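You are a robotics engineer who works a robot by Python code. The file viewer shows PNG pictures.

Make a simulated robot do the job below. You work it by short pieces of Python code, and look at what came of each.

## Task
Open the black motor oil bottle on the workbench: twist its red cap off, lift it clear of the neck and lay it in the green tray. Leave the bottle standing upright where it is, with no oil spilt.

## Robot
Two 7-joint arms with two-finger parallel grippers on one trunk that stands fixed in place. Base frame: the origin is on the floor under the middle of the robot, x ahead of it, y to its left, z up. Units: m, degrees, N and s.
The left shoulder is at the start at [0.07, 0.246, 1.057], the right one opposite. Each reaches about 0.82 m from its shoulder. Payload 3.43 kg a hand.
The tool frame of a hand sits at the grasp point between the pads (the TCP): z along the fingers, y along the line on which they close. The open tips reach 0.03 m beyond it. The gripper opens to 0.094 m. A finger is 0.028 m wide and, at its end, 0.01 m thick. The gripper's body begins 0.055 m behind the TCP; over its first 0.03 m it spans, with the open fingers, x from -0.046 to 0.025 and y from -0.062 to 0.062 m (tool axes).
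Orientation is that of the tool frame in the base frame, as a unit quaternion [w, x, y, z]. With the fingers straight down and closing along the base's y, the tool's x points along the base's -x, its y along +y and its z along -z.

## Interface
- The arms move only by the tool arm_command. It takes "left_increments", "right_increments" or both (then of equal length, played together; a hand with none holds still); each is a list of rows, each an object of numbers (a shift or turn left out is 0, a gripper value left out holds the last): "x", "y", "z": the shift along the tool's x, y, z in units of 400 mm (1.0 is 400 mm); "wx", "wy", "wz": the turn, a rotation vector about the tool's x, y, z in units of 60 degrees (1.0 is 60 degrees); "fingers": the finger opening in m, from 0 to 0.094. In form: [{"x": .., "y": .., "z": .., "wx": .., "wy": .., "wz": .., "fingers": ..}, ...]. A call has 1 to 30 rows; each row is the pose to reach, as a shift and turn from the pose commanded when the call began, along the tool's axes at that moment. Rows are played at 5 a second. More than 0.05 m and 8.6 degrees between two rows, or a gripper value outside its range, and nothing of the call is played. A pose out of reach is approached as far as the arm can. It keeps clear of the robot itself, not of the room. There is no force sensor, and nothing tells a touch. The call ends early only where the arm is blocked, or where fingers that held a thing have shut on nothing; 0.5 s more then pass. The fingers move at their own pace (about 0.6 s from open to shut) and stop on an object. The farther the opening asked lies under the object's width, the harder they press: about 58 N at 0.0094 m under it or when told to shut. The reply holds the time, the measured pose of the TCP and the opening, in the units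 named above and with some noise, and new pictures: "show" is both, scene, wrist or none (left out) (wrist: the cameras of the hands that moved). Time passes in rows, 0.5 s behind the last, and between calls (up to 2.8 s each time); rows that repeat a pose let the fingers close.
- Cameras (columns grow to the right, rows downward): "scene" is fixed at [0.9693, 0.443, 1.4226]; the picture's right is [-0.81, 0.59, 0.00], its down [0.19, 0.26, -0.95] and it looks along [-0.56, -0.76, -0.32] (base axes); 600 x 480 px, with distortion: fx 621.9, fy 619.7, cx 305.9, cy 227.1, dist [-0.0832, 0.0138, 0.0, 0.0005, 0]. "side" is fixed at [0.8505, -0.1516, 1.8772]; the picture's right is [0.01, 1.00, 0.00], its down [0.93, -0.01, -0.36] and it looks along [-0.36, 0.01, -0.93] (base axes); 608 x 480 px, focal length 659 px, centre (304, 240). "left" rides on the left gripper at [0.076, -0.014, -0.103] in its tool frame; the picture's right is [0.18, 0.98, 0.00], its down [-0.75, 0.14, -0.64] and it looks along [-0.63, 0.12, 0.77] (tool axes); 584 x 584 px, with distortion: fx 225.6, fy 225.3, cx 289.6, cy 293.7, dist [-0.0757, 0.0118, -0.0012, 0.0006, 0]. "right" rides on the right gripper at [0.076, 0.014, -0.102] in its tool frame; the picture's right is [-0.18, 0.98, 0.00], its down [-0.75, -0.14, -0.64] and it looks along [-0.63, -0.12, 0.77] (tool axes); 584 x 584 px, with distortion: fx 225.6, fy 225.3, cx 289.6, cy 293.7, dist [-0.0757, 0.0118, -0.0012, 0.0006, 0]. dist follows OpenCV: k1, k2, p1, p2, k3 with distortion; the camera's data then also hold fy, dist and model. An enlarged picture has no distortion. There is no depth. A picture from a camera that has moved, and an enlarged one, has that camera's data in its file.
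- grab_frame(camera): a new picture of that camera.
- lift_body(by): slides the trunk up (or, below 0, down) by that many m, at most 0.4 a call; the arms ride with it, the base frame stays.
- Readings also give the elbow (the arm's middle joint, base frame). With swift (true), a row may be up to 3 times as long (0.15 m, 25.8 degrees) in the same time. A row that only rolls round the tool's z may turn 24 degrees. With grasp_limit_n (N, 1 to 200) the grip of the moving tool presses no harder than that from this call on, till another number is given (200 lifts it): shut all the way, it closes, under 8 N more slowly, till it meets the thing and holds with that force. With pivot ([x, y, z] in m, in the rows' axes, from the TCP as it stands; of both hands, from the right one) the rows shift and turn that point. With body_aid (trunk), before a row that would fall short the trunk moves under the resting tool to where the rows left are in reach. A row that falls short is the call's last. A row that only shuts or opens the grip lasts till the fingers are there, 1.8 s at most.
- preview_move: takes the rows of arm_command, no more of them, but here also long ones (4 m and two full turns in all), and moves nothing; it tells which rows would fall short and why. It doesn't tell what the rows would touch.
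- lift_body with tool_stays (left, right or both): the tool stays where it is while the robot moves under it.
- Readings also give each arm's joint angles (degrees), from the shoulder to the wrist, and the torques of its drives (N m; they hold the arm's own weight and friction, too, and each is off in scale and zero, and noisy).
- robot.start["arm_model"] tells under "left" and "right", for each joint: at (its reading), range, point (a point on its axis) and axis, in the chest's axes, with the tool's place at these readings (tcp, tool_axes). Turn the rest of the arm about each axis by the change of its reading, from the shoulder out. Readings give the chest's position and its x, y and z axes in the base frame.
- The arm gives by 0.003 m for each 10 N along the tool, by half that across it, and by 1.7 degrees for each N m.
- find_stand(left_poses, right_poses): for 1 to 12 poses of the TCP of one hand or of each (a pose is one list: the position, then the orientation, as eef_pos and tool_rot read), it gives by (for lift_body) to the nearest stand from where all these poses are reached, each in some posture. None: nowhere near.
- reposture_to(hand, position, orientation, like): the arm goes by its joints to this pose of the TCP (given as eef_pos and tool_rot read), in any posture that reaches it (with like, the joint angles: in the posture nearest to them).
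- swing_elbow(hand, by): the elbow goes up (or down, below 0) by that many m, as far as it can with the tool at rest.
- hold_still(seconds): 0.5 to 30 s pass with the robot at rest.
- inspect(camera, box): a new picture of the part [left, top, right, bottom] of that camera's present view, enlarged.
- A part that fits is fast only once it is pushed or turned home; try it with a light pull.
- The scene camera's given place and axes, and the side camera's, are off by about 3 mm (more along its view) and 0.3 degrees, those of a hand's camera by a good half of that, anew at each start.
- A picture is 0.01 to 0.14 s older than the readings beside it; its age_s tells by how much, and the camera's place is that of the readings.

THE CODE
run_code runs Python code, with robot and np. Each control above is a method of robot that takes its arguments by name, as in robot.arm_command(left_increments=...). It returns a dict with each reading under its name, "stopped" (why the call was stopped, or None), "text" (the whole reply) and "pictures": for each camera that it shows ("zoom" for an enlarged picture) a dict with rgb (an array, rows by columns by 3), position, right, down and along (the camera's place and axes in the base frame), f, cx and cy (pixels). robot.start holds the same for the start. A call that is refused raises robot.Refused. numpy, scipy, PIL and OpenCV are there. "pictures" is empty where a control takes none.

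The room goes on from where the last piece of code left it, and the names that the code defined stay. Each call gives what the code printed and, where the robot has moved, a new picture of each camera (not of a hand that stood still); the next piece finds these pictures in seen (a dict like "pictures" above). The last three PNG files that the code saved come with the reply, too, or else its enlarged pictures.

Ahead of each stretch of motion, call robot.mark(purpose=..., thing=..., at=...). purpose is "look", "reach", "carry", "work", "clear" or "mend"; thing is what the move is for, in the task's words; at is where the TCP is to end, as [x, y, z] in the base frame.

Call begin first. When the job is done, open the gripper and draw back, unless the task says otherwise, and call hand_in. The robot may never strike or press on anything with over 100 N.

Request:
begin()

```text
The code runs in /workdir/runs/start0.
clock: 0.0
left_eef_pos: [0.4217, 0.0396, 1.3126]
left_tool_rot: [0.001, 0.0, 1.0, 0.0]
left_width: 0.0939
left_joint angles: [160.1, -5.6, 40.3, 42.6, 64.3, -163.8, 109.2]
left_joint torques: [10.68, 5.02, 0.75, -6.26, 0.1, 0.05, -0.08]
left_elbow: [0.1895, 0.1975, 1.3184]
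right_eef_pos: [0.4175, -0.3577, 1.2556]
right_tool_rot: [0.0, 0.001, 1.0, 0.0]
right_width: 0.0941
right_joint angles: [168.8, 42.3, 39.7, 74.6, 64.0, 160.2, 127.3]
right_joint torques: [9.16, -6.99, 5.09, -4.52, -0.03, -0.05, -0.05]
right_elbow: [0.1338, -0.4289, 1.2746]
trunk travel left (down, up): [-0.637, 0.203]
chest position: [-0.0007, 0.0001, 1.0565]
chest axes: [[1.0, -0.0004, -0.0001], [0.0004, 1.0, 0.0001], [0.0001, -0.0001, 1.0]]
at 0 s; pictures: scene, right, left, side
```

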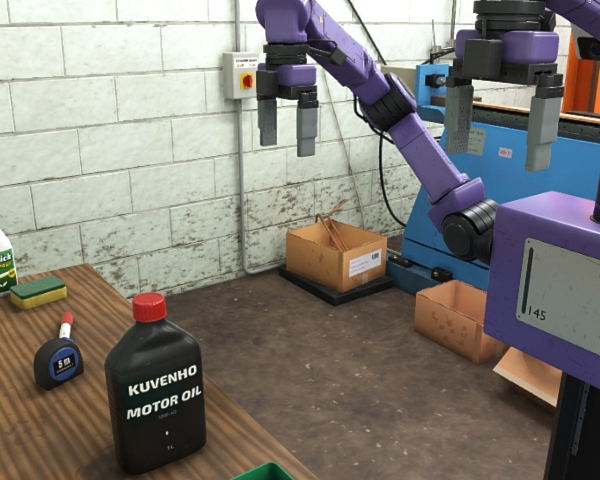

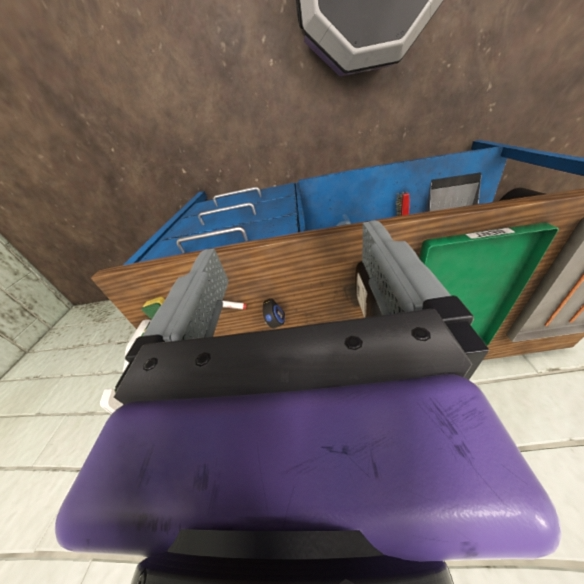

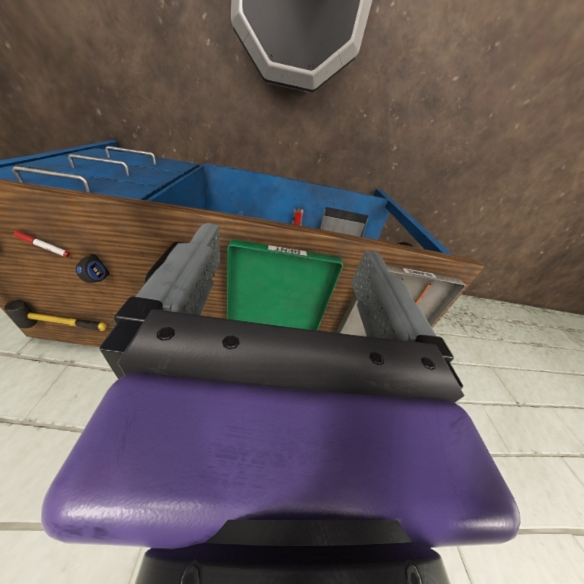

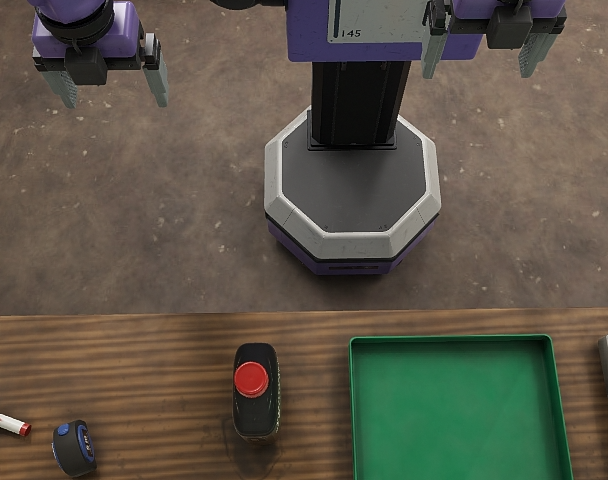

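```python
import json
print(robot.start.keys())
print(robot.start['text'])
print(json.dumps(robot.start['arm_model'],default=str))
for k,p in robot.start['pictures'].items():
    print(k,{a:(b if a!='rgb' else b.shape) for a,b in p.items()})
z1=robot.inspect(camera='scene',box=[70,280,270,480])
z2=robot.inspect(camera='side',box=[190,330,330,470])
print({a:(b if a!='rgb' else b.shape) for a,b in z1['pictures']['zoom'].items()})
print({a:(b if a!='rgb' else b.shape) for a,b in z2['pictures']['zoom'].items()})
```

```text
dict_keys(['stopped', 'text', 'clock', 'left_eef_pos', 'left_tool_rot', 'left_width', 'left_joint angles', 'left_joint torques', 'left_elbow', 'right_eef_pos', 'right_tool_rot', 'right_width', 'right_joint angles', 'right_joint torques', 'right_elbow', 'trunk travel left (down, up)', 'chest position', 'chest axes', 'pictures', 'arm_model'])
clock: 0.0
left_eef_pos: [0.4217, 0.0396, 1.3126]
left_tool_rot: [0.001, 0.0, 1.0, 0.0]
left_width: 0.0939
left_joint angles: [160.1, -5.6, 40.3, 42.6, 64.3, -163.8, 109.2]
left_joint torques: [10.68, 5.02, 0.75, -6.26, 0.1, 0.05, -0.08]
left_elbow: [0.1895, 0.1975, 1.3184]
right_eef_pos: [0.4175, -0.3577, 1.2556]
right_tool_rot: [0.0, 0.001, 1.0, 0.0]
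right_width: 0.0941
right_joint angles: [168.8, 42.3, 39.7, 74.6, 64.0, 160.2, 127.3]
right_joint torques: [9.16, -6.99, 5.09, -4.52, -0.03, -0.05, -0.05]
right_elbow: [0.1338, -0.4289, 1.2746]
trunk travel left (down, up): [-0.637, 0.203]
chest position: [-0.0007, 0.0001, 1.0565]
chest axes: [[1.0, -0.0004, -0.0001], [0.0004, 1.0, 0.0001], [0.0001, -0.0001, 1.0]]
{"left": {"at": [160.09, -5.64, 40.26, 42.59, 64.31, -163.81, 109.23], "range": [[-66.0, 170.0], [-23.0, 147.0], [-147.0, 147.0], [2.0, 144.0], [-164.0, 164.0], [-164.0, 164.0], [-172.0, 172.0]], "point": [[0.0699, 0.1772, 0.0001], [0.0699, 0.2464, 0.0], [0.0993, 0.2379, 0.0813], [0.1886, 0.1989, 0.2615], [0.2573, 0.1567, 0.3378], [0.4211, 0.0412, 0.4454], [0.4213, 0.0412, 0.3904]], "axis": [[0.0, -1.0, 0.0001], [-0.9403, 0.0001, 0.3404], [-0.3388, 0.0982, -0.9357], [0.6332, 0.7594, -0.1496], [-0.7204, 0.5076, -0.4727], [-0.8189, 0.2865, 0.4974], [-0.0029, 0.0012, 1.0]], "slides": [false, false, false, false, false, false, false], "tcp": [0.4217, 0.041, 0.2554], "tool_axes": [[-1.0, 0.0009, -0.0029], [0.0009, 1.0, -0.0012], [0.0029, -0.0012, -1.0]]}, "right": {"at": [168.84, 42.27, 39.66, 74.57, 64.04, 160.22, 127.33], "range": [[-66.0, 170.0], [-23.0, 147.0], [-147.0, 147.0], [2.0, 144.0], [-164.0, 164.0], [-164.0, 164.0], [-172.0, 172.0]], "point": [[0.0699, -0.1769, 0.0001], [0.0699, -0.2461, 0.0001], [0.0823, -0.3045, 0.0632], [0.1362, -0.4268, 0.2184], [0.2242, -0.4202, 0.2858], [0.4167, -0.3574, 0.3894], [0.4167, -0.3574, 0.3344]], "axis": [[0.0, -1.0, 0.0001], [0.9811, 0.0, -0.1934], [0.1431, -0.6725, 0.7261], [-0.526, 0.5698, 0.6314], [0.8462, 0.2764, 0.4556], [0.6889, 0.5247, -0.5], [0.0002, 0.0, -1.0]], "slides": [false, false, false, false, false, false, false], "tcp": [0.4167, -0.3574, 0.1994], "tool_axes":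 [[-1.0, 0.0005, -0.0002], [0.0005, 1.0, 0.0], [0.0002, 0.0, -1.0]]}}
scene {'position': array([0.9693, 0.443 , 1.4226]), 'right': array([-0.8066,  0.5911,  0.    ]), 'down': array([ 0.19  ,  0.2592, -0.9469]), 'along': array([-0.5597, -0.7638, -0.3214]), 'f': 621.9, 'cx': 305.9, 'cy': 227.1, 'fy': 619.7, 'dist': array([-0.0832,  0.0138,  0.    ,  0.0005,  0.    ]), 'model': 'radial', 'age_s': 0.078, 'rgb': (480, 600, 3)}
right {'position': array([ 0.3405, -0.3441,  1.358 ]), 'right': array([0.1857, 0.9826, 0.0012]), 'down': array([ 0.7544, -0.1433,  0.6407]), 'along': array([ 0.6296, -0.1181, -0.7678]), 'f': 225.6, 'cx': 289.6, 'cy': 293.7, 'fy': 225.3, 'dist': array([-0.0757,  0.0118, -0.0012,  0.0006,  0.    ]), 'model': 'radial', 'age_s': 0.085, 'rgb': (584, 584, 3)}
left {'position': array([0.3456, 0.0266, 1.4133]), 'right': array([-1.838e-01,  9.829e-01, -9.000e-04]), 'down': array([0.7525, 0.1413, 0.6432]), 'along': array([ 0.6324,  0.1176, -0.7657]), 'f': 225.6, 'cx': 289.6, 'cy': 293.7, 'fy': 225.3, 'dist': array([-0.0757,  0.0118, -0.0012,  0.0006,  0.    ]), 'model': 'radial', 'age_s': 0.085, 'rgb': (584, 584, 3)}
side {'position': array([ 0.8505, -0.1516,  1.8772]), 'right': array([0.0142, 0.9999, 0.    ]), 'down': array([ 0.9326, -0.0132, -0.3606]), 'along': array([-0.3605,  0.0051, -0.9327]), 'f': 659.4, 'cx': 304.0, 'cy': 240.0, 'age_s': 0.094, 'rgb': (480, 608, 3)}
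{'position': array([0.9693, 0.443 , 1.4226]), 'right': array([-0.8066,  0.5911,  0.    ]), 'down': array([ 0.19  ,  0.2592, -0.9469]), 'along': array([-0.5597, -0.7638, -0.3214]), 'f': 1435.1, 'cx': 621.0, 'cy': -122.7, 'age_s': 0.078, 'rgb': (479, 600, 3)}
{'position': array([ 0.8505, -0.1516,  1.8772]), 'right': array([0.0142, 0.9999, 0.    ]), 'down': array([ 0.9326, -0.0132, -0.3606]), 'along': array([-0.3605,  0.0051, -0.9327]), 'f': 2260.8, 'cx': 454.9, 'cy': -308.6, 'age_s': 0.094, 'rgb': (480, 608, 3)}
at 0 s; pictures: 002_zoom.png, 003_zoom.png
```

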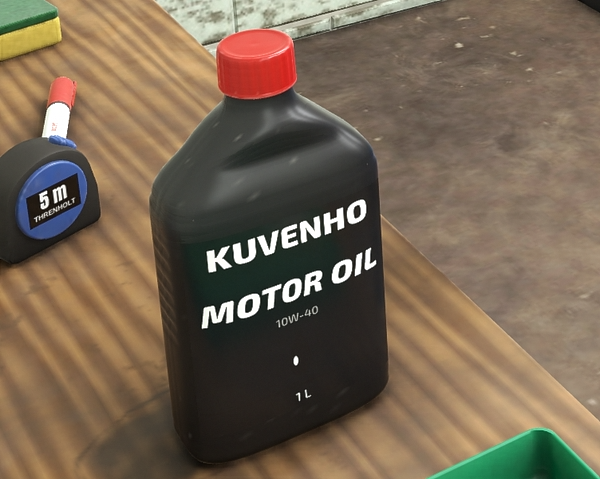

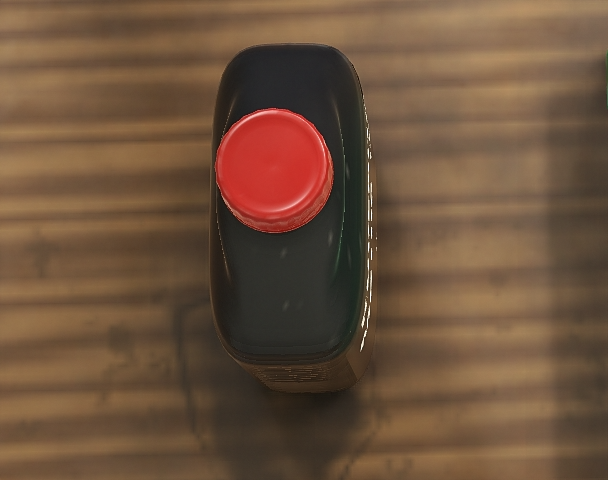

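```python
import cv2
from PIL import Image, ImageDraw
from scipy.spatial.transform import Rotation as Rot
def ray(p,u,v):
    f=p['f']; fy=p.get('fy',f)
    if 'dist' in p and p['dist'] is not None:
        K=np.array([[f,0,p['cx']],[0,fy,p['cy']],[0,0,1.]])
        xy=cv2.undistortPointsIter(np.array([[[u,v]]],float),K,np.array(p['dist'],float),None,None,(3,100,1e-9))[0,0]
    else: xy=[(u-p['cx'])/f,(v-p['cy'])/fy]
    d=np.array(p['right'])*xy[0]+np.array(p['down'])*xy[1]+np.array(p['along'])
    return np.array(p['position'],float),d/np.linalg.norm(d)
def proj(p,X):
    X=np.atleast_2d(X)-np.array(p['position'])
    c=np.stack([X@np.array(p['right']),X@np.array(p['down']),X@np.array(p['along'])],1)
    f=p['f']; fy=p.get('fy',f)
    K=np.array([[f,0,p['cx']],[0,fy,p['cy']],[0,0,1.]])
    d=np.array(p['dist'],float) if p.get('dist') is not None else np.zeros(5)
    return cv2.projectPoints(c,np.zeros(3),np.zeros(3),K,d)[0][:,0]
def tri(*rs):
    A=np.zeros((3,3));b=np.zeros(3)
    for o,d in rs:
        M=np.eye(3)-np.outer(d,d);A+=M;b+=M@o
    X=np.linalg.solve(A,b)
    return X,[np.linalg.norm(np.cross(X-o,d)) for o,d in rs]
def onz(p,u,v,z):
    o,d=ray(p,u,v); return o+d*(z-o[2])/d[2]
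P=robot.start['pictures']
Z1=z1['pictures']['zoom'];Z2=z2['pictures']['zoom']
print('cap top',tri(ray(Z1,256,43.5),ray(Z2,273,165)))
print('tray corner',tri(ray(P['scene'],272,462),ray(P['side'],350,338),ray(P['left'],229,240),ray(P['right'],424,239)))
print('marker red', tri(ray(P['scene'],68,314),ray(P['left'],15,234)))
print('table corner', tri(ray(P['scene'],87,263),ray(P['right'],93,274)))
z3=robot.inspect(camera='scene',box=[110,280,190,344]);Z3=z3['pictures']['zoom']
z4=robot.inspect(camera='side',box=[215,345,295,409]);Z4=z4['pictures']['zoom']
z5=robot.inspect(camera='scene',box=[100,390,300,480]);Z5=z5['pictures']['zoom']
```

```text
cap top (array([ 0.72298928, -0.21157489,  1.10345523]), [np.float64(9.782811246946988e-05), np.float64(9.78281124693866e-05)])
tray corner (array([ 0.62777956, -0.08155482,  0.89459483]), [np.float64(0.009986759660969213), np.float64(0.003666291113703608), np.float64(0.004959738604821149), np.float64(0.008351041894730907)])
marker red (array([ 0.71239726, -0.67096015,  0.88852332]), [np.float64(0.0026785712260870703), np.float64(0.0026785712260870777)])
table corner (array([ 0.58065184, -0.96348191,  0.86196519]), [np.float64(0.008553998163084366), np.float64(0.00855399816308448)])
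at 0 s; pictures: 004_zoom.png, 005_zoom.png, 006_zoom.png
```

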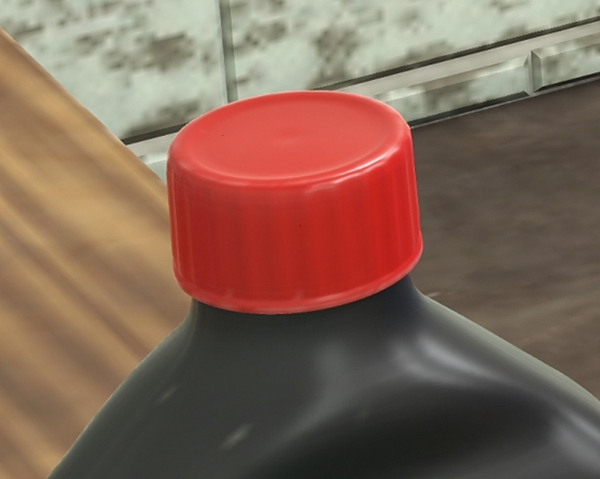

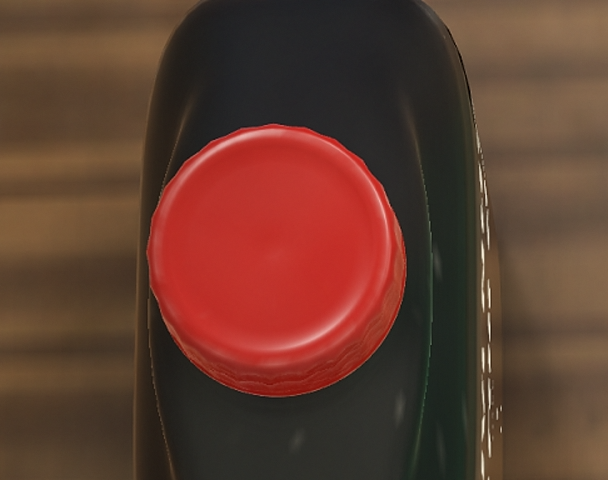

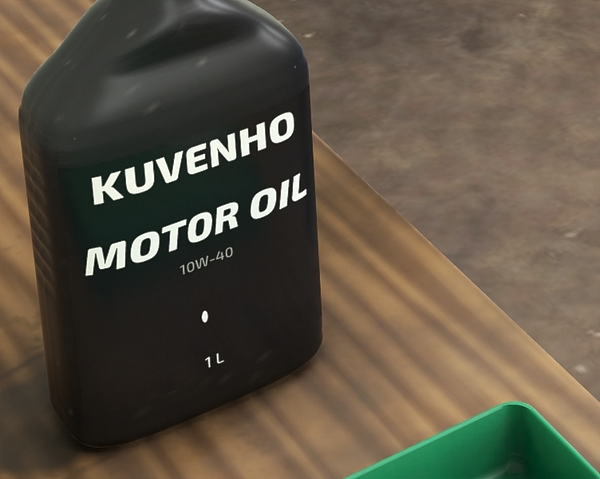

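```python
print('cap top',tri(ray(Z3,290,134),ray(Z4,271.5,249)))
C=tri(ray(Z3,290,134),ray(Z4,271.5,249))[0]
print('dia',np.linalg.norm(onz(Z4,147,252,C[2]-.002)-onz(Z4,398,252,C[2]-.002)))
# table edge: two planes
def plane(p,a,b):
    o,d1=ray(p,*a);o,d2=ray(p,*b);n=np.cross(d1,d2);n/=np.linalg.norm(n);return n,n@o
n1,c1=plane(P['scene'],(87,263),(319,479)); n2,c2=plane(P['side'],(0,316),(607,308))
for y in(-.5,-.2,.1):
    print('edge',y,np.linalg.solve(np.array([n1,n2,[0,1,0]]),[c1,c2,y]))
def circ(c,r,n=60):
    t=np.linspace(0,2*np.pi,n);return np.array(c)+np.stack([r*np.cos(t),r*np.sin(t),0*t],1)
def rrect(c,a,b,r,yaw=0):
    pts=[]
    for (sx,sy,t0) in[(1,1,0),(-1,1,90),(-1,-1,180),(1,-1,270)]:
        for t in np.radians(np.linspace(t0,t0+90,8)):
            pts.append([sx*(a-r)+r*np.cos(t),sy*(b-r)+r*np.sin(t),0])
    pts.append(pts[0])
    return np.array(c)+Rot.from_euler('z',yaw,degrees=True).apply(pts)
def overlay(p,curves,name,s=1):
    im=Image.fromarray(p['rgb']); im=im.resize((im.width*s,im.height*s),Image.LANCZOS); d=ImageDraw.Draw(im)
    for c in curves:
        q=(proj(p,c)+.5)*s-.5; d.line([tuple(x) for x in q],fill=(0,255,255),width=1)
    if name: im.save(name)
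    return im
cur=[circ(C-[0,0,.002],.02),circ(C-[0,0,.022],.0205)]+[rrect([C[0],C[1],z],.055,.028,.016) for z in(.875,1.035)]
overlay(Z1,cur,'a.png',2);overlay(Z2,cur,'b.png',2);overlay(Z3,cur,'c.png')
```

```text
cap top (array([ 0.7232772 , -0.2118941 ,  1.10398686]), [np.float64(0.00022977502419989647), np.float64(0.0002297750241997834)])
dia 0.03901317438379638
edge -0.5 [ 0.58117768 -0.5         0.86598449]
edge -0.2 [ 0.5822379  -0.2         0.86924263]
edge 0.1 [0.58329812 0.1        0.87250076]
at 0 s; pictures: a.png, b.png, c.png
```

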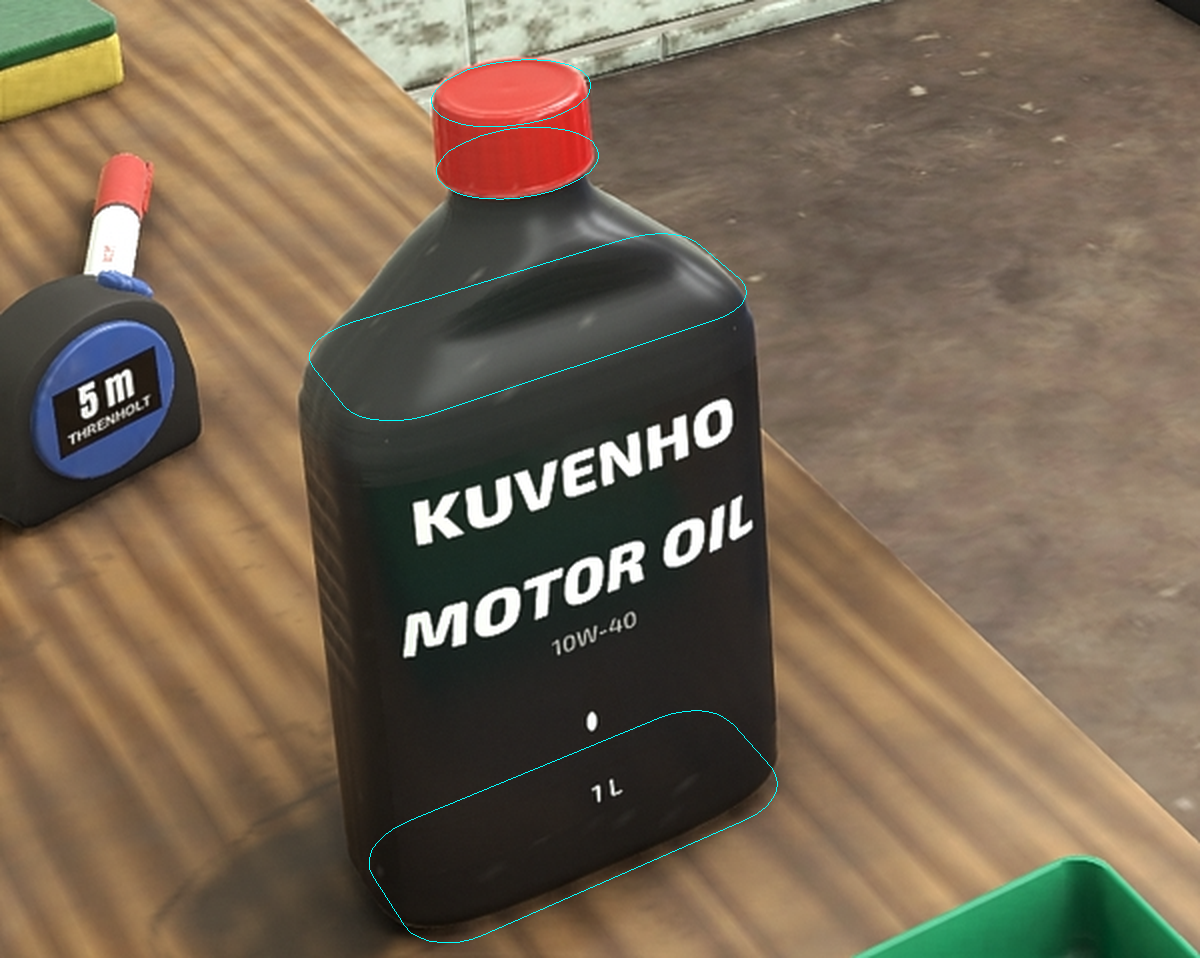

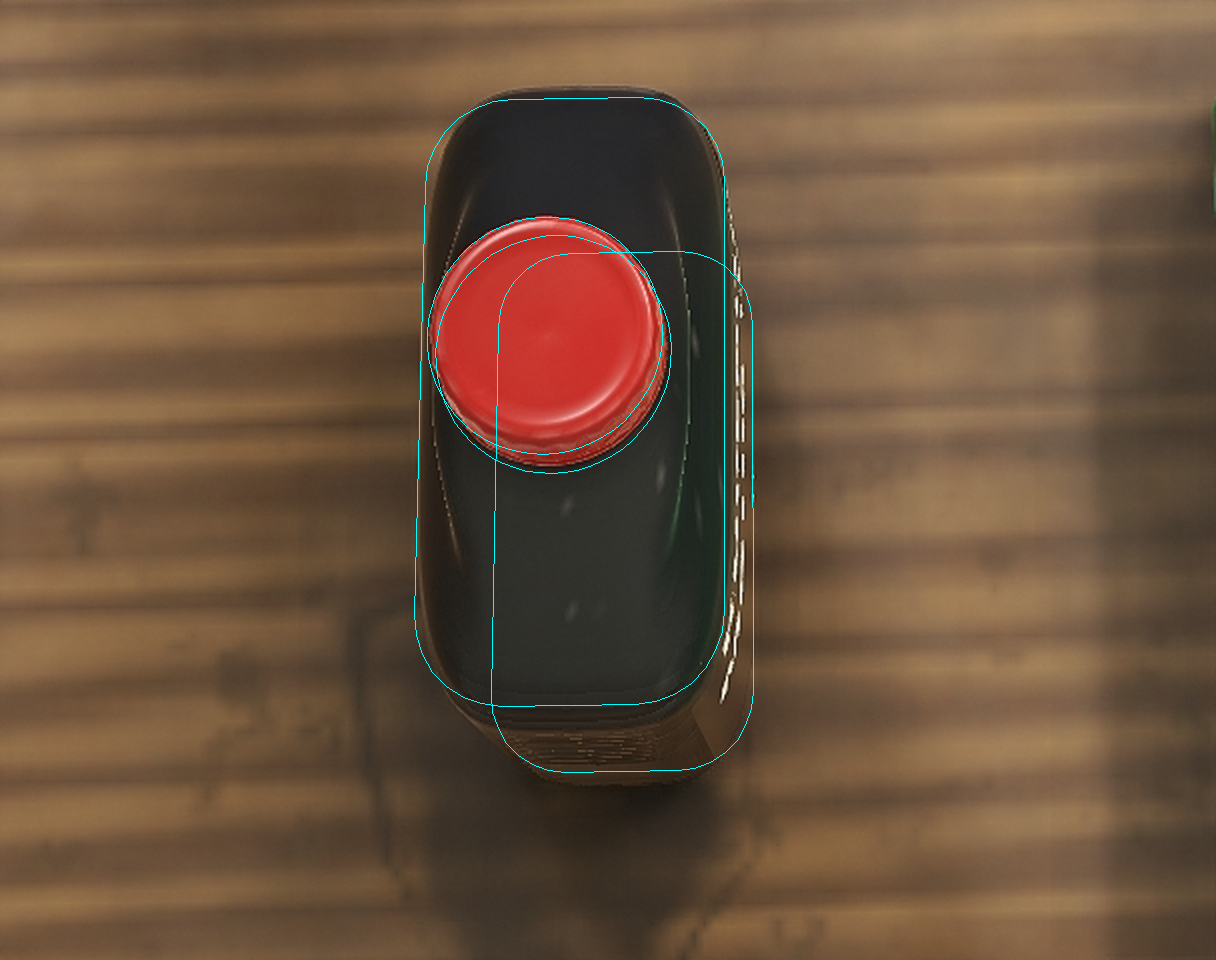

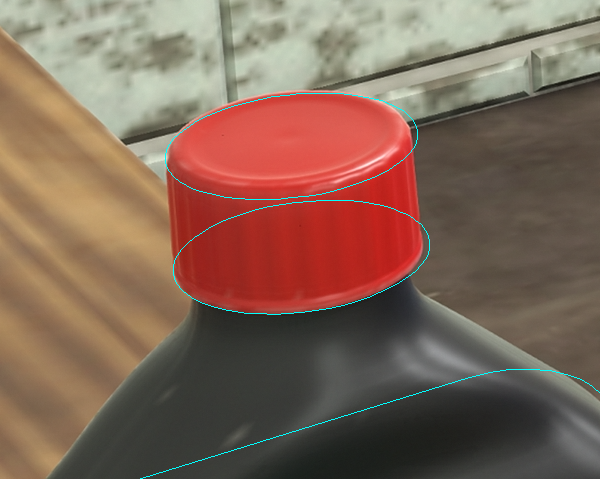

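```python
from scipy.optimize import least_squares, minimize
AM=robot.start['arm_model']
def fk(hand,q,chest=np.array([-0.0007,0.0001,1.0565])):
    m=AM[hand];R=np.eye(3);t=np.zeros(3);pts=[]
    for i in range(7):
        a=np.array(m['axis'][i]);a/=np.linalg.norm(a);p=np.array(m['point'][i])
        pts.append(R@p+t+chest)
        Ri=Rot.from_rotvec(a*np.radians(q[i]-m['at'][i])).as_matrix()
        t=R@(p-Ri@p)+t;R=R@Ri
    return R@np.array(m['tcp'])+t+chest,R@np.array(m['tool_axes']).T,np.array(pts)
for h in('left','right'):
    p,R,pts=fk(h,np.zeros(7));print(h,p.round(3),R.round(2),pts.round(3))
    for e in (2,10,15,20,30,40):
        p,R,pts=fk(h,[0,0,0,e,0,0,0]);print(e,np.linalg.norm(pts[5]-pts[1]).round(4))
def toolR(yaw,pitch,camup=True):
    # z: pointing along yaw, pitch deg below the horizontal; y horizontal
    y_,p_=np.radians([yaw,pitch])
    z=np.array([np.cos(y_)*np.cos(p_),np.sin(y_)*np.cos(p_),-np.sin(p_)])
    y=np.array([-np.sin(y_),np.cos(y_),0])*(-1 if camup else 1)
    return np.stack([np.cross(y,z),y,z],1)
def quat(R):
    q=Rot.from_matrix(R).as_quat();return [float(q[3]),float(q[0]),float(q[1]),float(q[2])]
def Rq(q): return Rot.from_quat([q[1],q[2],q[3],q[0]]).as_matrix()
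def pose(p,R): return [float(x) for x in p]+quat(R)
def fs(l=None,r=None):
    kw={}
    if l: kw['left_poses']=l
    if r: kw['right_poses']=r
    try: return robot.find_stand(**kw)['text']
    except robot.Refused as e: return 'REF '+str(e)
print(toolR(0,0),toolR(0,90,False))
for pit in(90,85,80,75):
    print('R',pit,fs(r=[pose([.723,-.212,1.11],toolR(0,pit,False))]))
for yaw in(0,-5,-10,-15,-20):
    print('L',yaw,fs(l=[pose([.675,-.212,.97],toolR(yaw,5))]))
```

```text
left [0.069 0.246 0.243] [[-1.  0.  0.]
 [ 0.  1. -0.]
 [-0. -0. -1.]] [[0.069 0.177 1.057]
 [0.069 0.247 1.057]
 [0.069 0.247 0.97 ]
 [0.04  0.246 0.767]
 [0.069 0.247 0.66 ]
 [0.069 0.246 0.433]
 [0.069 0.246 0.378]]
2 0.625
10 0.6268
15 0.6264
20 0.6249
30 0.6182
40 0.6068
right [ 0.069 -0.246  0.243] [[-1. -0.  0.]
 [-0.  1.  0.]
 [-0.  0. -1.]] [[ 0.069 -0.177  1.057]
 [ 0.069 -0.246  1.057]
 [ 0.069 -0.246  0.97 ]
 [ 0.04  -0.246  0.767]
 [ 0.069 -0.246  0.66 ]
 [ 0.069 -0.246  0.433]
 [ 0.069 -0.246  0.378]]
2 0.6249
10 0.6268
15 0.6264
20 0.6249
30 0.6182
40 0.6068
[[ 0.  0.  1.]
 [ 0. -1.  0.]
 [ 1. -0. -0.]] [[-1.000000e+00 -0.000000e+00  6.123234e-17]
 [ 0.000000e+00  1.000000e+00  0.000000e+00]
 [-6.123234e-17  0.000000e+00 -1.000000e+00]]
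R 90 by: None
R 85 by: None
R 80 by: None
R 75 by: None
L 0 by: None
L -5 by: None
L -10 by: None
L -15 by: 0.0
L -20 by: 0.0
at 0 s; pictures: scene, side
```

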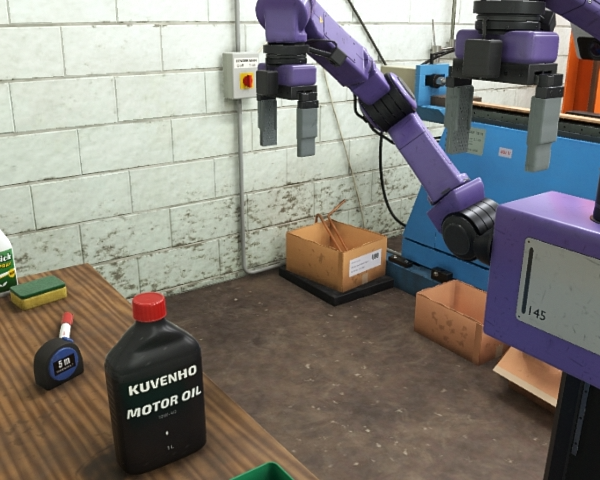

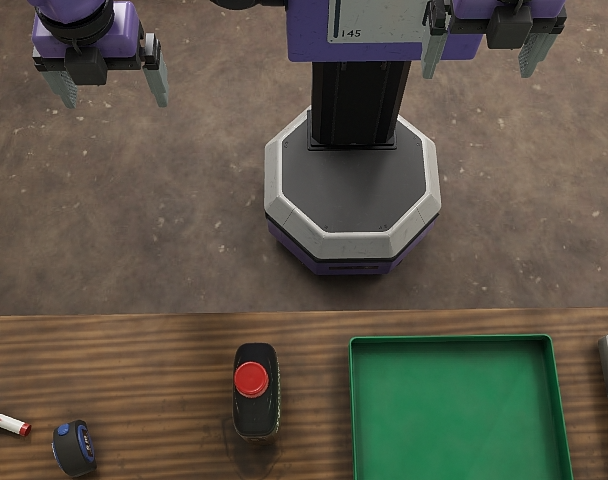

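```python
def ik(hand,p,R,q0,cz=1.0565,margin=1,reg=1e-5):
    rg=np.array(AM[hand]['range']);lo=rg[:,0]+margin;hi=rg[:,1]-margin
    ch=np.array([-0.0007,0.0001,cz]);q0=np.clip(q0,lo+1e-3,hi-1e-3)
    def f(q):
        pp,RR,_=fk(hand,q,ch)
        return np.r_[pp-p,.2*Rot.from_matrix(RR@R.T).as_rotvec(),reg*(q-q0)]
    s=least_squares(f,q0,bounds=(lo,hi),x_scale=30,max_nfev=100)
    return s.x,np.linalg.norm(s.fun[:6])
def wristgap(hand,w,cz=1.0565,margin=0):
    rg=np.array(AM[hand]['range'])[:4];best=None
    ch=np.array([-0.0007,0.0001,cz])
    for q0 in([80,-15,80,40],[80,-15,-80,40]):
        s=least_squares(lambda q:fk(hand,np.r_[q,0,0,0],ch)[2][5]-w,q0,bounds=(rg[:,0]+margin,rg[:,1]-margin),x_scale=30)
        if best is None or s.cost<best.cost:best=s
    return np.linalg.norm(best.fun),best.x.round(1)
B=np.array([.723,-.212,0])
for d in(.045,.055,.065):
  for yaw in(0,-4,-8,-12,-16):
    R=toolR(yaw,8);p=B+[0,0,.97]-d*toolR(yaw,0)[:,2]
    print(d,yaw,wristgap('left',p-.19*R[:,2]),fs(l=[pose(p,R)]))
```

```text
0.045 0 (np.float64(0.02491101967154205), array([ 81.8, -23. ,  90. ,  43.9])) by: None
0.045 -4 (np.float64(0.01092940608808597), array([ 81.9, -23. ,  90. ,  42.6])) by: None
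0.045 -8 (np.float64(6.819414401742966e-09), array([ 87.1, -22.6,  80.4,  42.4])) by: None
0.045 -12 (np.float64(1.6503434773102752e-08), array([ 91. , -18.9,  74.8,  48.1])) by: 0.0
0.045 -16 (np.float64(3.0213700290457915e-09), array([ 92.5, -15.6,  73.4,  52.5])) by: 0.0
0.055 0 (np.float64(0.020351929466566), array([ 81.7, -23. ,  90. ,  45.3])) by: None
0.055 -4 (np.float64(0.005563347954976813), array([ 81.7, -23. ,  90. ,  44. ])) by: None
0.055 -8 (np.float64(1.174577525452804e-09), array([ 83.7, -20.1,  86.7,  47.4])) by: 0.0
0.055 -12 (np.float64(1.8106456146984919e-07), array([ 87.6, -16.3,  81.2,  52.7])) by: 0.0
0.055 -16 (np.float64(5.776467381555143e-10), array([107.2, -20.7,  51.8,  56.8])) by: 0.0
0.065 0 (np.float64(0.016014417609592668), array([ 81.4, -23. ,  90. ,  46.8])) by: None
0.065 -4 (np.float64(0.00040535856091539565), array([ 81.5, -23. ,  90. ,  45.4])) by: None
0.065 -8 (np.float64(6.55774929214258e-08), array([ 86.1, -18.5,  83.2,  51.7])) by: 0.0
0.065 -12 (np.float64(7.740447533786682e-12), array([ 85.9, -14.3,  83.8,  56.8])) by: 0.0
0.065 -16 (np.float64(2.5660390202995446e-09), array([ 95.7, -12.8,  70.8,  60.8])) by: 0.0
at 0 s; pictures: scene, side
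```

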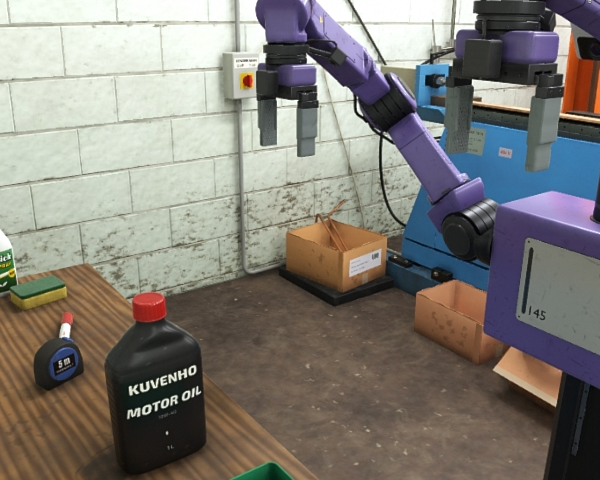

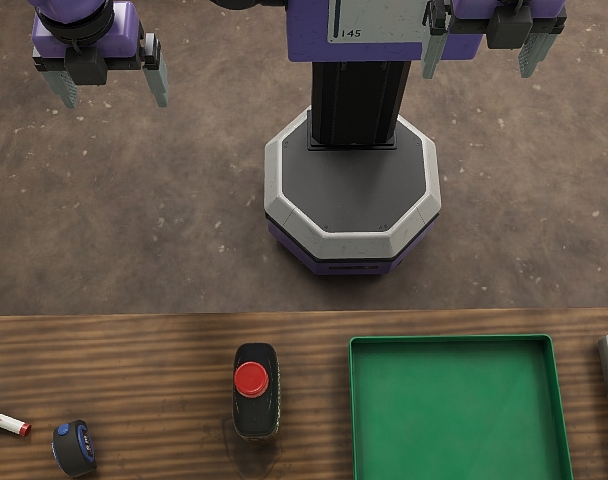

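```python
Z6=robot.inspect(camera='scene',box=[400,0,600,180])['pictures']['zoom']
Z7=robot.inspect(camera='scene',box=[200,0,400,170])['pictures']['zoom']
Z8=robot.inspect(camera='side',box=[20,0,180,126])['pictures']['zoom']
print('tray corner',tri(ray(Z5,518,404),ray(P['side'],351,338.5)))
for u,v in[(349,338),(551,335),(354,479),(572,479)]: print(onz(P['side'],u,v,.90))
```

```text
tray corner (array([ 0.63568692, -0.0790826 ,  0.90814331]), [np.float64(0.0015195171257184202), np.float64(0.0015195171257183489)])
[ 0.63160871 -0.08088274  0.9       ]
[0.63135026 0.22328503 0.9       ]
[ 0.83083311 -0.08163693  0.9       ]
[0.83514713 0.22213737 0.9       ]
at 0 s; pictures: 033_zoom.png, 034_zoom.png, 035_zoom.png
```

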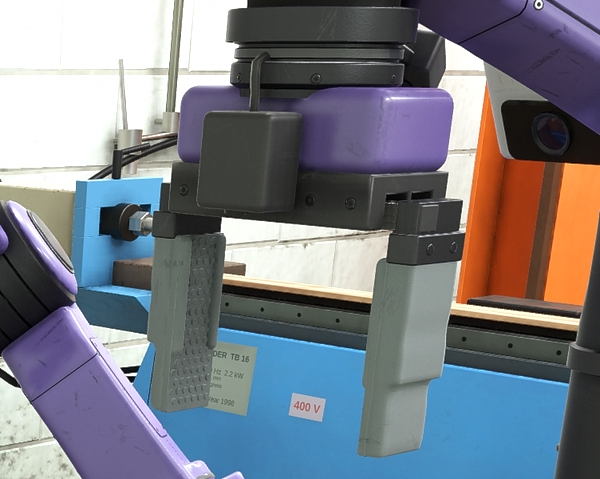

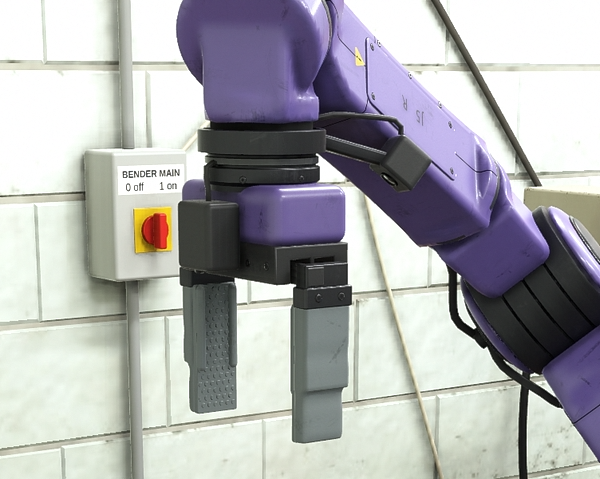

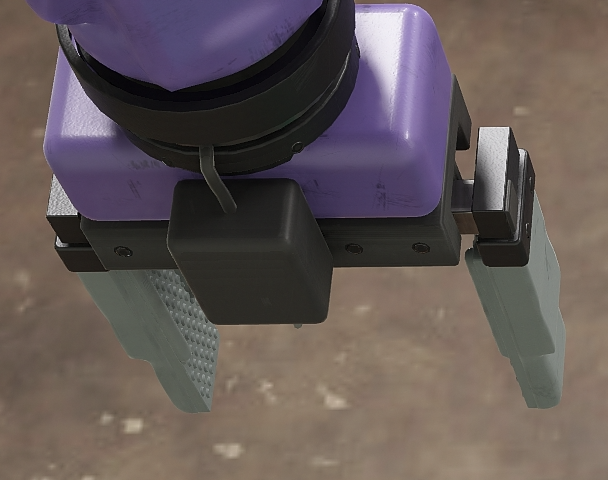

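```python
from scipy.spatial.transform import Slerp
S=robot.start
q0={h:np.array(S[h+'_joint angles']) for h in('left','right')}
p0={h:np.array(S[h+'_eef_pos']) for h in q0};R0={h:Rq(S[h+'_tool_rot']) for h in q0}
def Rz(a): return Rot.from_euler('z',a,degrees=True).as_matrix()
def ypr(yaw,pitch,roll): return toolR(yaw,pitch,False)@Rz(roll)
def track(hand,poses,q,cz=1.0565,show=True):
    out=[]
    for p,R in poses:
        q,e=ik(hand,p,R,q,cz);out.append((q,e))
        if show: print(q.round(0),round(e,4))
    return q
def capgrasp(yaw,pitch,roll,s=.014,zc=1.102,c=C):
    R=ypr(yaw,pitch,roll);return np.array([c[0],c[1],zc])-(.03-s)*R[:,2],R
for roll in(0,180,-180):
    print('RIGHT roll',roll)
    pe,Re=capgrasp(-55,40,roll)
    ps=[(p0['right']+(pe-p0['right'])*t,ypr(-55*t,90-50*t,roll*t)) for t in np.linspace(0,1,9)]
    ps+=[capgrasp(y,40,roll) for y in(-30,0,30,55,65)]
    track('right',ps,q0['right'],1.09)
for roll in(0,180,-180):
    print('LEFT roll',roll)
    pe=B+[0,0,.985]-.045*toolR(-11,0)[:,2]
    ps=[(p0['left']+(pe-p0['left'])*t,ypr(-11*t,90-80*t,roll*t)) for t in np.linspace(0,1,9)]
    track('left',ps,q0['left'],1.09)
```

```text
RIGHT roll 0
[166.  49.  45.  82.  63. 156. 137.] 0.0
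[156.  51.  57.  84.  66. 143. 158.] 0.0
[139.  53.  76.  85.  54. 141. 171.] 0.0
[115.  49. 105.  86.  24. 153. 171.] 0.0
[103.  42. 117.  85.   1. 159. 171.] 0.0
[ 95.  33. 124.  81. -20. 162. 171.] 0.0
[ 88.  23. 131.  74. -40. 161. 171.] 0.0
[ 81.   6. 146.  63. -66. 153. 171.] 0.0046
[ 80.   0. 146.  56. -78. 154. 171.] 0.044
[ 76.   8. 146.  69. -47. 133. 171.] 0.0295
[ 72.  23. 146.  79.  -3. 106. 171.] 0.0042
[ 74.  30. 146.  72.  33.  93. 147.] 0.0
[ 82.  26. 146.  51.  49. 101. 110.] 0.0
[ 89.  22. 143.  34.  52. 108.  91.] 0.0
RIGHT roll 180
[166.  49.  45.  82.  63. 156. 137.] 0.0
[144.  55.  74.  84.  45. 159. 171.] 0.0
[140.  39.  67.  60.  41. 163. 171.] 0.0743
[131. -22. -77.  50. 163. 163. 163.] 0.0849
[127. -22. -80.  50. 163. 163. 171.] 0.1352
[125. -22. -84.  54. 163. 163. 171.] 0.2291
[124. -22. -85.  59. 163. 163. 171.] 0.3317
[124. -22. -84.  66. 163. 163. 171.] 0.4357
[128. -22. -79.  76. 163. 163. 171.] 0.5381
[131. -22. -71.  73. 163. 163. 171.] 0.4699
[132.  -6. -49.  56. 163. 163. 171.] 0.3874
[121.  11. -27.  32. 163. 163. 171.] 0.2969
[114.  13. -19.  20. 163. 163. 171.] 0.2222
[112.  13. -17.  17. 163. 163. 171.] 0.1941
RIGHT roll -180
[166.  49.  45.  82.  63. 156. 137.] 0.0
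[158.  51.  54.  84.  68. 141. 136.] 0.0
[151.  50.  59.  85.  70. 129. 132.] 0.0
[146.  47.  61.  86.  69. 119. 124.] 0.0
[142.  42.  61.  85.  67. 111. 116.] 0.0
[138.  35.  59.  81.  65. 105. 105.] 0.0
[134.  25.  56.  74.  62. 102.  93.] 0.0
[129.  14.  52.  62.  60. 101.  77.] 0.0
[120.   0.  47.  42.  59. 102.  55.] 0.0
[127.  19.  54.  69.  57.  82.  55.] 0.0
[125.  36.  62.  80.  66.  61.  33.] 0.0
[113.  43.  78.  72.  91.  57. -17.] 0.0
[105.  37.  88.  51. 106.  77. -66.] 0.0
[104.  28.  88.  34. 108.  92. -87.] 0.0
LEFT roll 0
[ 163.   -2.   41.   55.   46. -143.   93.] 0.0
[ 164.   -4.   41.   64.   24. -115.   75.] 0.0
[165.  -6.  41.  71.  10. -93.  66.] 0.0
[164. -11.  39.  76.  -1. -72.  62.] 0.0
[163. -19.  36.  79. -10. -53.  62.] 0.0
[156. -22.  37.  78. -37. -41.  78.] 0.0
[142. -22.  42.  74. -75. -44. 106.] 0.0
[ 123.  -22.   47.   65. -105.  -54.  121.] 0.0
[  94.  -22.   66.   46. -142.  -61.  118.] 0.0
LEFT roll 180
[ 163.   -2.   41.   55.   46. -143.   93.] 0.0
[ 160.    0.   49.   64.   17. -117.   58.] 0.0
[156.   2.  55.  71.  -5. -99.  33.] 0.0
[151.   1.  59.  76. -26. -84.  13.] 0.0
[145.  -2.  59.  79. -45. -71.  -4.] 0.0
[140.  -8.  56.  78. -65. -61. -17.] 0.0
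[135. -16.  50.  74. -83. -53. -27.] 0.0
[ 123.  -22.   47.   65. -105.  -54.  -36.] 0.0
[  94.  -22.   66.   46. -142.  -61.  -62.] 0.0
LEFT roll -180
[ 163.   -2.   41.   55.   46. -143.   93.] 0.0
[ 167.   -7.   34.   64.   31. -114.   93.] 0.0
[169. -12.  32.  71.  21. -91. 104.] 0.0
[169. -18.  31.  76.  12. -70. 121.] 0.0
[166. -22.  32.  79.  -2. -52. 146.] 0.0
[158. -22.  33.  79. -20. -36. 171.] 0.0225
[150. -22.  28.  79. -14. -14. 171.] 0.0667
[123. -22.  47.  65.  47.  54.  70.] 0.0
[ 94. -22.  66.  46.   5.  61.  85.] 0.0
at 0 s; pictures: none, as the robot has not moved
```

```python
g=robot.grab_frame(camera='side');print(g.keys())
cmd={h:[p0[h].copy(),R0[h].copy()] for h in p0}
def mkrows(hand,poses):
    pc,Rc=cmd[hand];rows=[]
    for x in poses:
        d=Rc.T@(x[0]-pc)/.4;w=np.degrees(Rot.from_matrix(Rc.T@x[1]).as_rotvec())/60
        r=dict(zip(('x','y','z','wx','wy','wz'),map(float,np.r_[d,w])))
        if len(x)>2 and x[2] is not None:r['fingers']=float(x[2])
        rows.append(r)
    return rows
def steps(hand,poses):
    ps=[cmd[hand]]+list(poses)
    return max(np.linalg.norm(a[0]-b[0]) for a,b in zip(ps,ps[1:])).round(4),max(np.degrees(Rot.from_matrix(a[1].T@b[1]).magnitude()) for a,b in zip(ps,ps[1:])).round(2)
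def prev(**h):
    try: return robot.preview_move(**{k+'_increments':mkrows(k,v) for k,v in h.items()})['text']
    except robot.Refused as e: return 'REF '+str(e)
log=[]
def go(left=None,right=None,**kw):
    h={k:v for k,v in(('left',left),('right',right)) if v}
    r=robot.arm_command(**{k+'_increments':mkrows(k,v) for k,v in h.items()},**kw)
    log.append(r);print(r['text']);print('STOPPED',r['stopped'])
    for k,v in h.items():
        if r['stopped'] is None: cmd[k]=[np.array(v[-1][0]),np.array(v[-1][1])]
        else: cmd[k]=[np.array(r[k+'_eef_pos']),Rq(r[k+'_tool_rot'])]
    for k in cmd: print(k,'err mm',((np.array(r[k+'_eef_pos'])-cmd[k][0])*1e3).round(1),'deg',np.degrees(Rot.from_matrix(Rq(r[k+'_tool_rot'])@cmd[k][1].T).as_rotvec()).round(2))
    return r
def ease(n,a=.25):
    t=(np.arange(n)+.5)/n;v=np.sin(np.pi/2*np.clip(np.minimum(t,1-t)/a,0,1));return np.cumsum(v)/v.sum()
def bez(pts,t):
    pts=[np.array(p,float) for p in pts]
    while len(pts)>1: pts=[a+(b-a)*t for a,b in zip(pts,pts[1:])]
    return pts[0]
def sl(Ra,Rb,t): return Ra@Rot.from_rotvec(Rot.from_matrix(Ra.T@Rb).as_rotvec()*t).as_matrix()
def leftplan(yaw,d=.046,z=.985,pit=10):
    Rg=ypr(yaw,pit,0);pg=B+[0,0,z]-d*toolR(yaw,0)[:,2];pp=pg-.07*Rg[:,2]
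    a=[(bez([cmd['left'][0],pp-.10*Rg[:,2]+[0,0.02,.03],pp],t),sl(cmd['left'][1],Rg,t)) for t in ease(18)]
    b=[(pp+(pg-pp)*t,Rg) for t in ease(6)]
    return a,b
for yaw in(-8,-9,-10,-11,-12):
    a,b=leftplan(yaw);print(yaw,steps('left',a+b),prev(left=a+b))
```

```text
dict_keys(['stopped', 'text', 'taken', 'pictures'])
-8 (np.float64(0.0401), np.float64(5.44)) left hand would fall short: row 12 (row 12: the arm would meet the robot's body; short by 0.024 m and 5.0 degrees; another posture of the arm reaches the last pose; with body_aid the robot looks for a place from which the rows are in reach)
-9 (np.float64(0.0399), np.float64(5.44)) left hand would fall short: row 12 (row 12: the arm would meet the robot's body; short by 0.024 m and 5.0 degrees; another posture of the arm reaches the last pose; with body_aid the robot looks for a place from which the rows are in reach)
-10 (np.float64(0.0397), np.float64(5.45)) left hand would fall short: row 12 (row 12: the arm would meet the robot's body; short by 0.019 m and 4.0 degrees; another posture of the arm reaches the last pose; with body_aid the robot looks for a place from which the rows are in reach)
-11 (np.float64(0.0396), np.float64(5.46)) left hand would fall short: row 12 (row 12: the arm would meet the robot's body; short by 0.012 m and 3.0 degrees; another posture of the arm reaches the last pose; with body_aid the robot looks for a place from which the rows are in reach)
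-12 (np.float64(0.0394), np.float64(5.46)) left hand would fall short: row 12 (row 12: the arm would meet the robot's body; short by 0.016 m and 4.0 degrees; another posture of the arm reaches the last pose; with body_aid the robot looks for a place from which the rows are in reach)
at 0 s; pictures: scene, side
```

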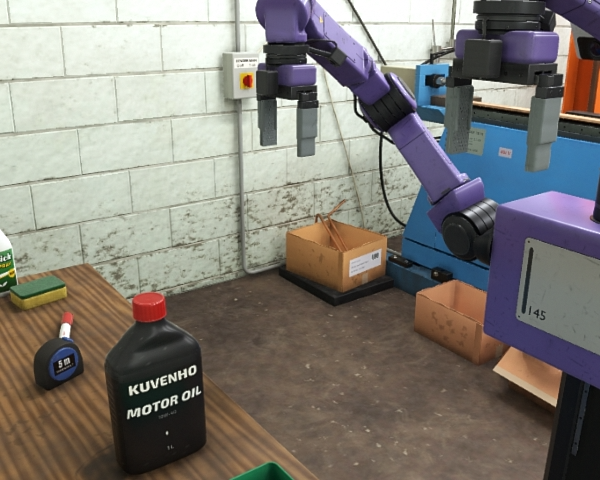

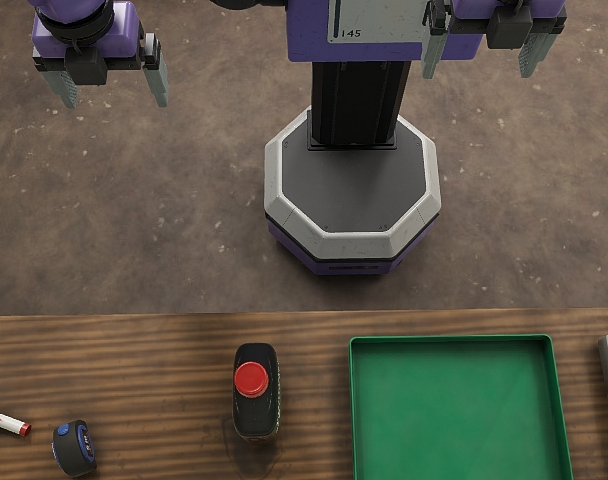

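```python
def leftplan(yaw,d=.046,z=.985,pit=10,c1=(.50,.03,1.15),back=.06,side=.03,n=18):
    Rg=ypr(yaw,pit,0);pg=B+[0,0,z]-d*toolR(yaw,0)[:,2];pp=pg-.065*Rg[:,2]
    a=[(bez([cmd['left'][0],c1,pp-back*Rg[:,2]+[0,side,0],pp],t),sl(cmd['left'][1],Rg,t)) for t in ease(n)]
    b=[(pp+(pg-pp)*t,Rg) for t in ease(6)]
    return a,b
for c1 in[(.50,.03,1.15),(.54,.0,1.15),(.52,.05,1.05),(.58,.05,1.1)]:
  for yaw in(-10,-12,-14):
    a,b=leftplan(yaw,c1=c1,back=.04);print(c1,yaw,steps('left',a+b),prev(left=a+b)[:230])
```

```text
(0.5, 0.03, 1.15) -10 (np.float64(0.037), np.float64(5.45)) left hand would fall short: row 12 (row 12: the arm would meet the robot's body; short by 0.019 m and 4.0 degrees; another posture of the arm reaches the last pose; with body_aid the robot looks for a place from which the rows are
(0.5, 0.03, 1.15) -12 (np.float64(0.0369), np.float64(5.46)) left hand would fall short: row 12 (row 12: the arm would meet the robot's body; short by 0.013 m and 3.0 degrees; another posture of the arm reaches the last pose; with body_aid the robot looks for a place from which the rows are
(0.5, 0.03, 1.15) -14 (np.float64(0.0368), np.float64(5.48)) left hand would fall short: row 12 (row 12: the arm would meet the robot's body; short by 0.01 m and 2.0 degrees; another posture of the arm reaches the last pose; with body_aid the robot looks for a place from which the rows are 
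(0.54, 0.0, 1.15) -10 (np.float64(0.039), np.float64(5.45)) left hand would fall short: row 11 (row 11: the arm would meet the robot's body; short by 0.007 m and 1.0 degrees; another posture of the arm reaches the last pose; with body_aid the robot looks for a place from which the rows are
(0.54, 0.0, 1.15) -12 (np.float64(0.0389), np.float64(5.46)) left hand would fall short: row 11 (row 11: the arm would meet the robot's body; short by 0.007 m and 1.0 degrees; another posture of the arm reaches the last pose; with body_aid the robot looks for a place from which the rows are
(0.54, 0.0, 1.15) -14 (np.float64(0.0388), np.float64(5.48)) left hand would fall short: row 11 (row 11: the arm would meet the robot's body; short by 0.006 m and 1.0 degrees; another posture of the arm reaches the last pose; with body_aid the robot looks for a place from which the rows are
(0.52, 0.05, 1.05) -10 (np.float64(0.0441), np.float64(5.45)) left hand would fall short: row 11 (row 11: the arm would meet the robot's body; short by 0.004 m and 1.0 degrees; another posture of the arm reaches the last pose; with body_aid the robot looks for a place from which the rows are
(0.52, 0.05, 1.05) -12 (np.float64(0.044), np.float64(5.46)) left hand would fall short: row 12 (row 12: the arm would meet the robot's body; short by 0.026 m and 5.0 degrees; another posture of the arm reaches the last pose; with body_aid the robot looks for a place from which the rows are
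(0.52, 0.05, 1.05) -14 (np.float64(0.044), np.float64(5.48)) left hand would fall short: row 12 (row 12: the arm would meet the robot's body; short by 0.023 m and 5.0 degrees; another posture of the arm reaches the last pose; with body_aid the robot looks for a place from which the rows are
(0.58, 0.05, 1.1) -10 (np.float64(0.0424), np.float64(5.45)) left hand would fall short: row 11 (row 11: the arm would meet the robot's body; short by 0.018 m and 3.0 degrees; another posture of the arm reaches the last pose; with body_aid the robot looks for a place from which the rows are
(0.58, 0.05, 1.1) -12 (np.float64(0.0424), np.float64(5.46)) left hand would fall short: row 11 (row 11: the arm would meet the robot's body; short by 0.017 m and 3.0 degrees; another posture of the arm reaches the last pose; with body_aid the robot looks for a place from which the rows are
(0.58, 0.05, 1.1) -14 (np.float64(0.0424), np.float64(5.48)) left hand would fall short: row 11 (row 11: the arm would meet the robot's body; short by 0.017 m and 3.0 degrees; another posture of the arm reaches the last pose; with body_aid the robot looks for a place from which the rows are
at 0 s; pictures: scene, side
```

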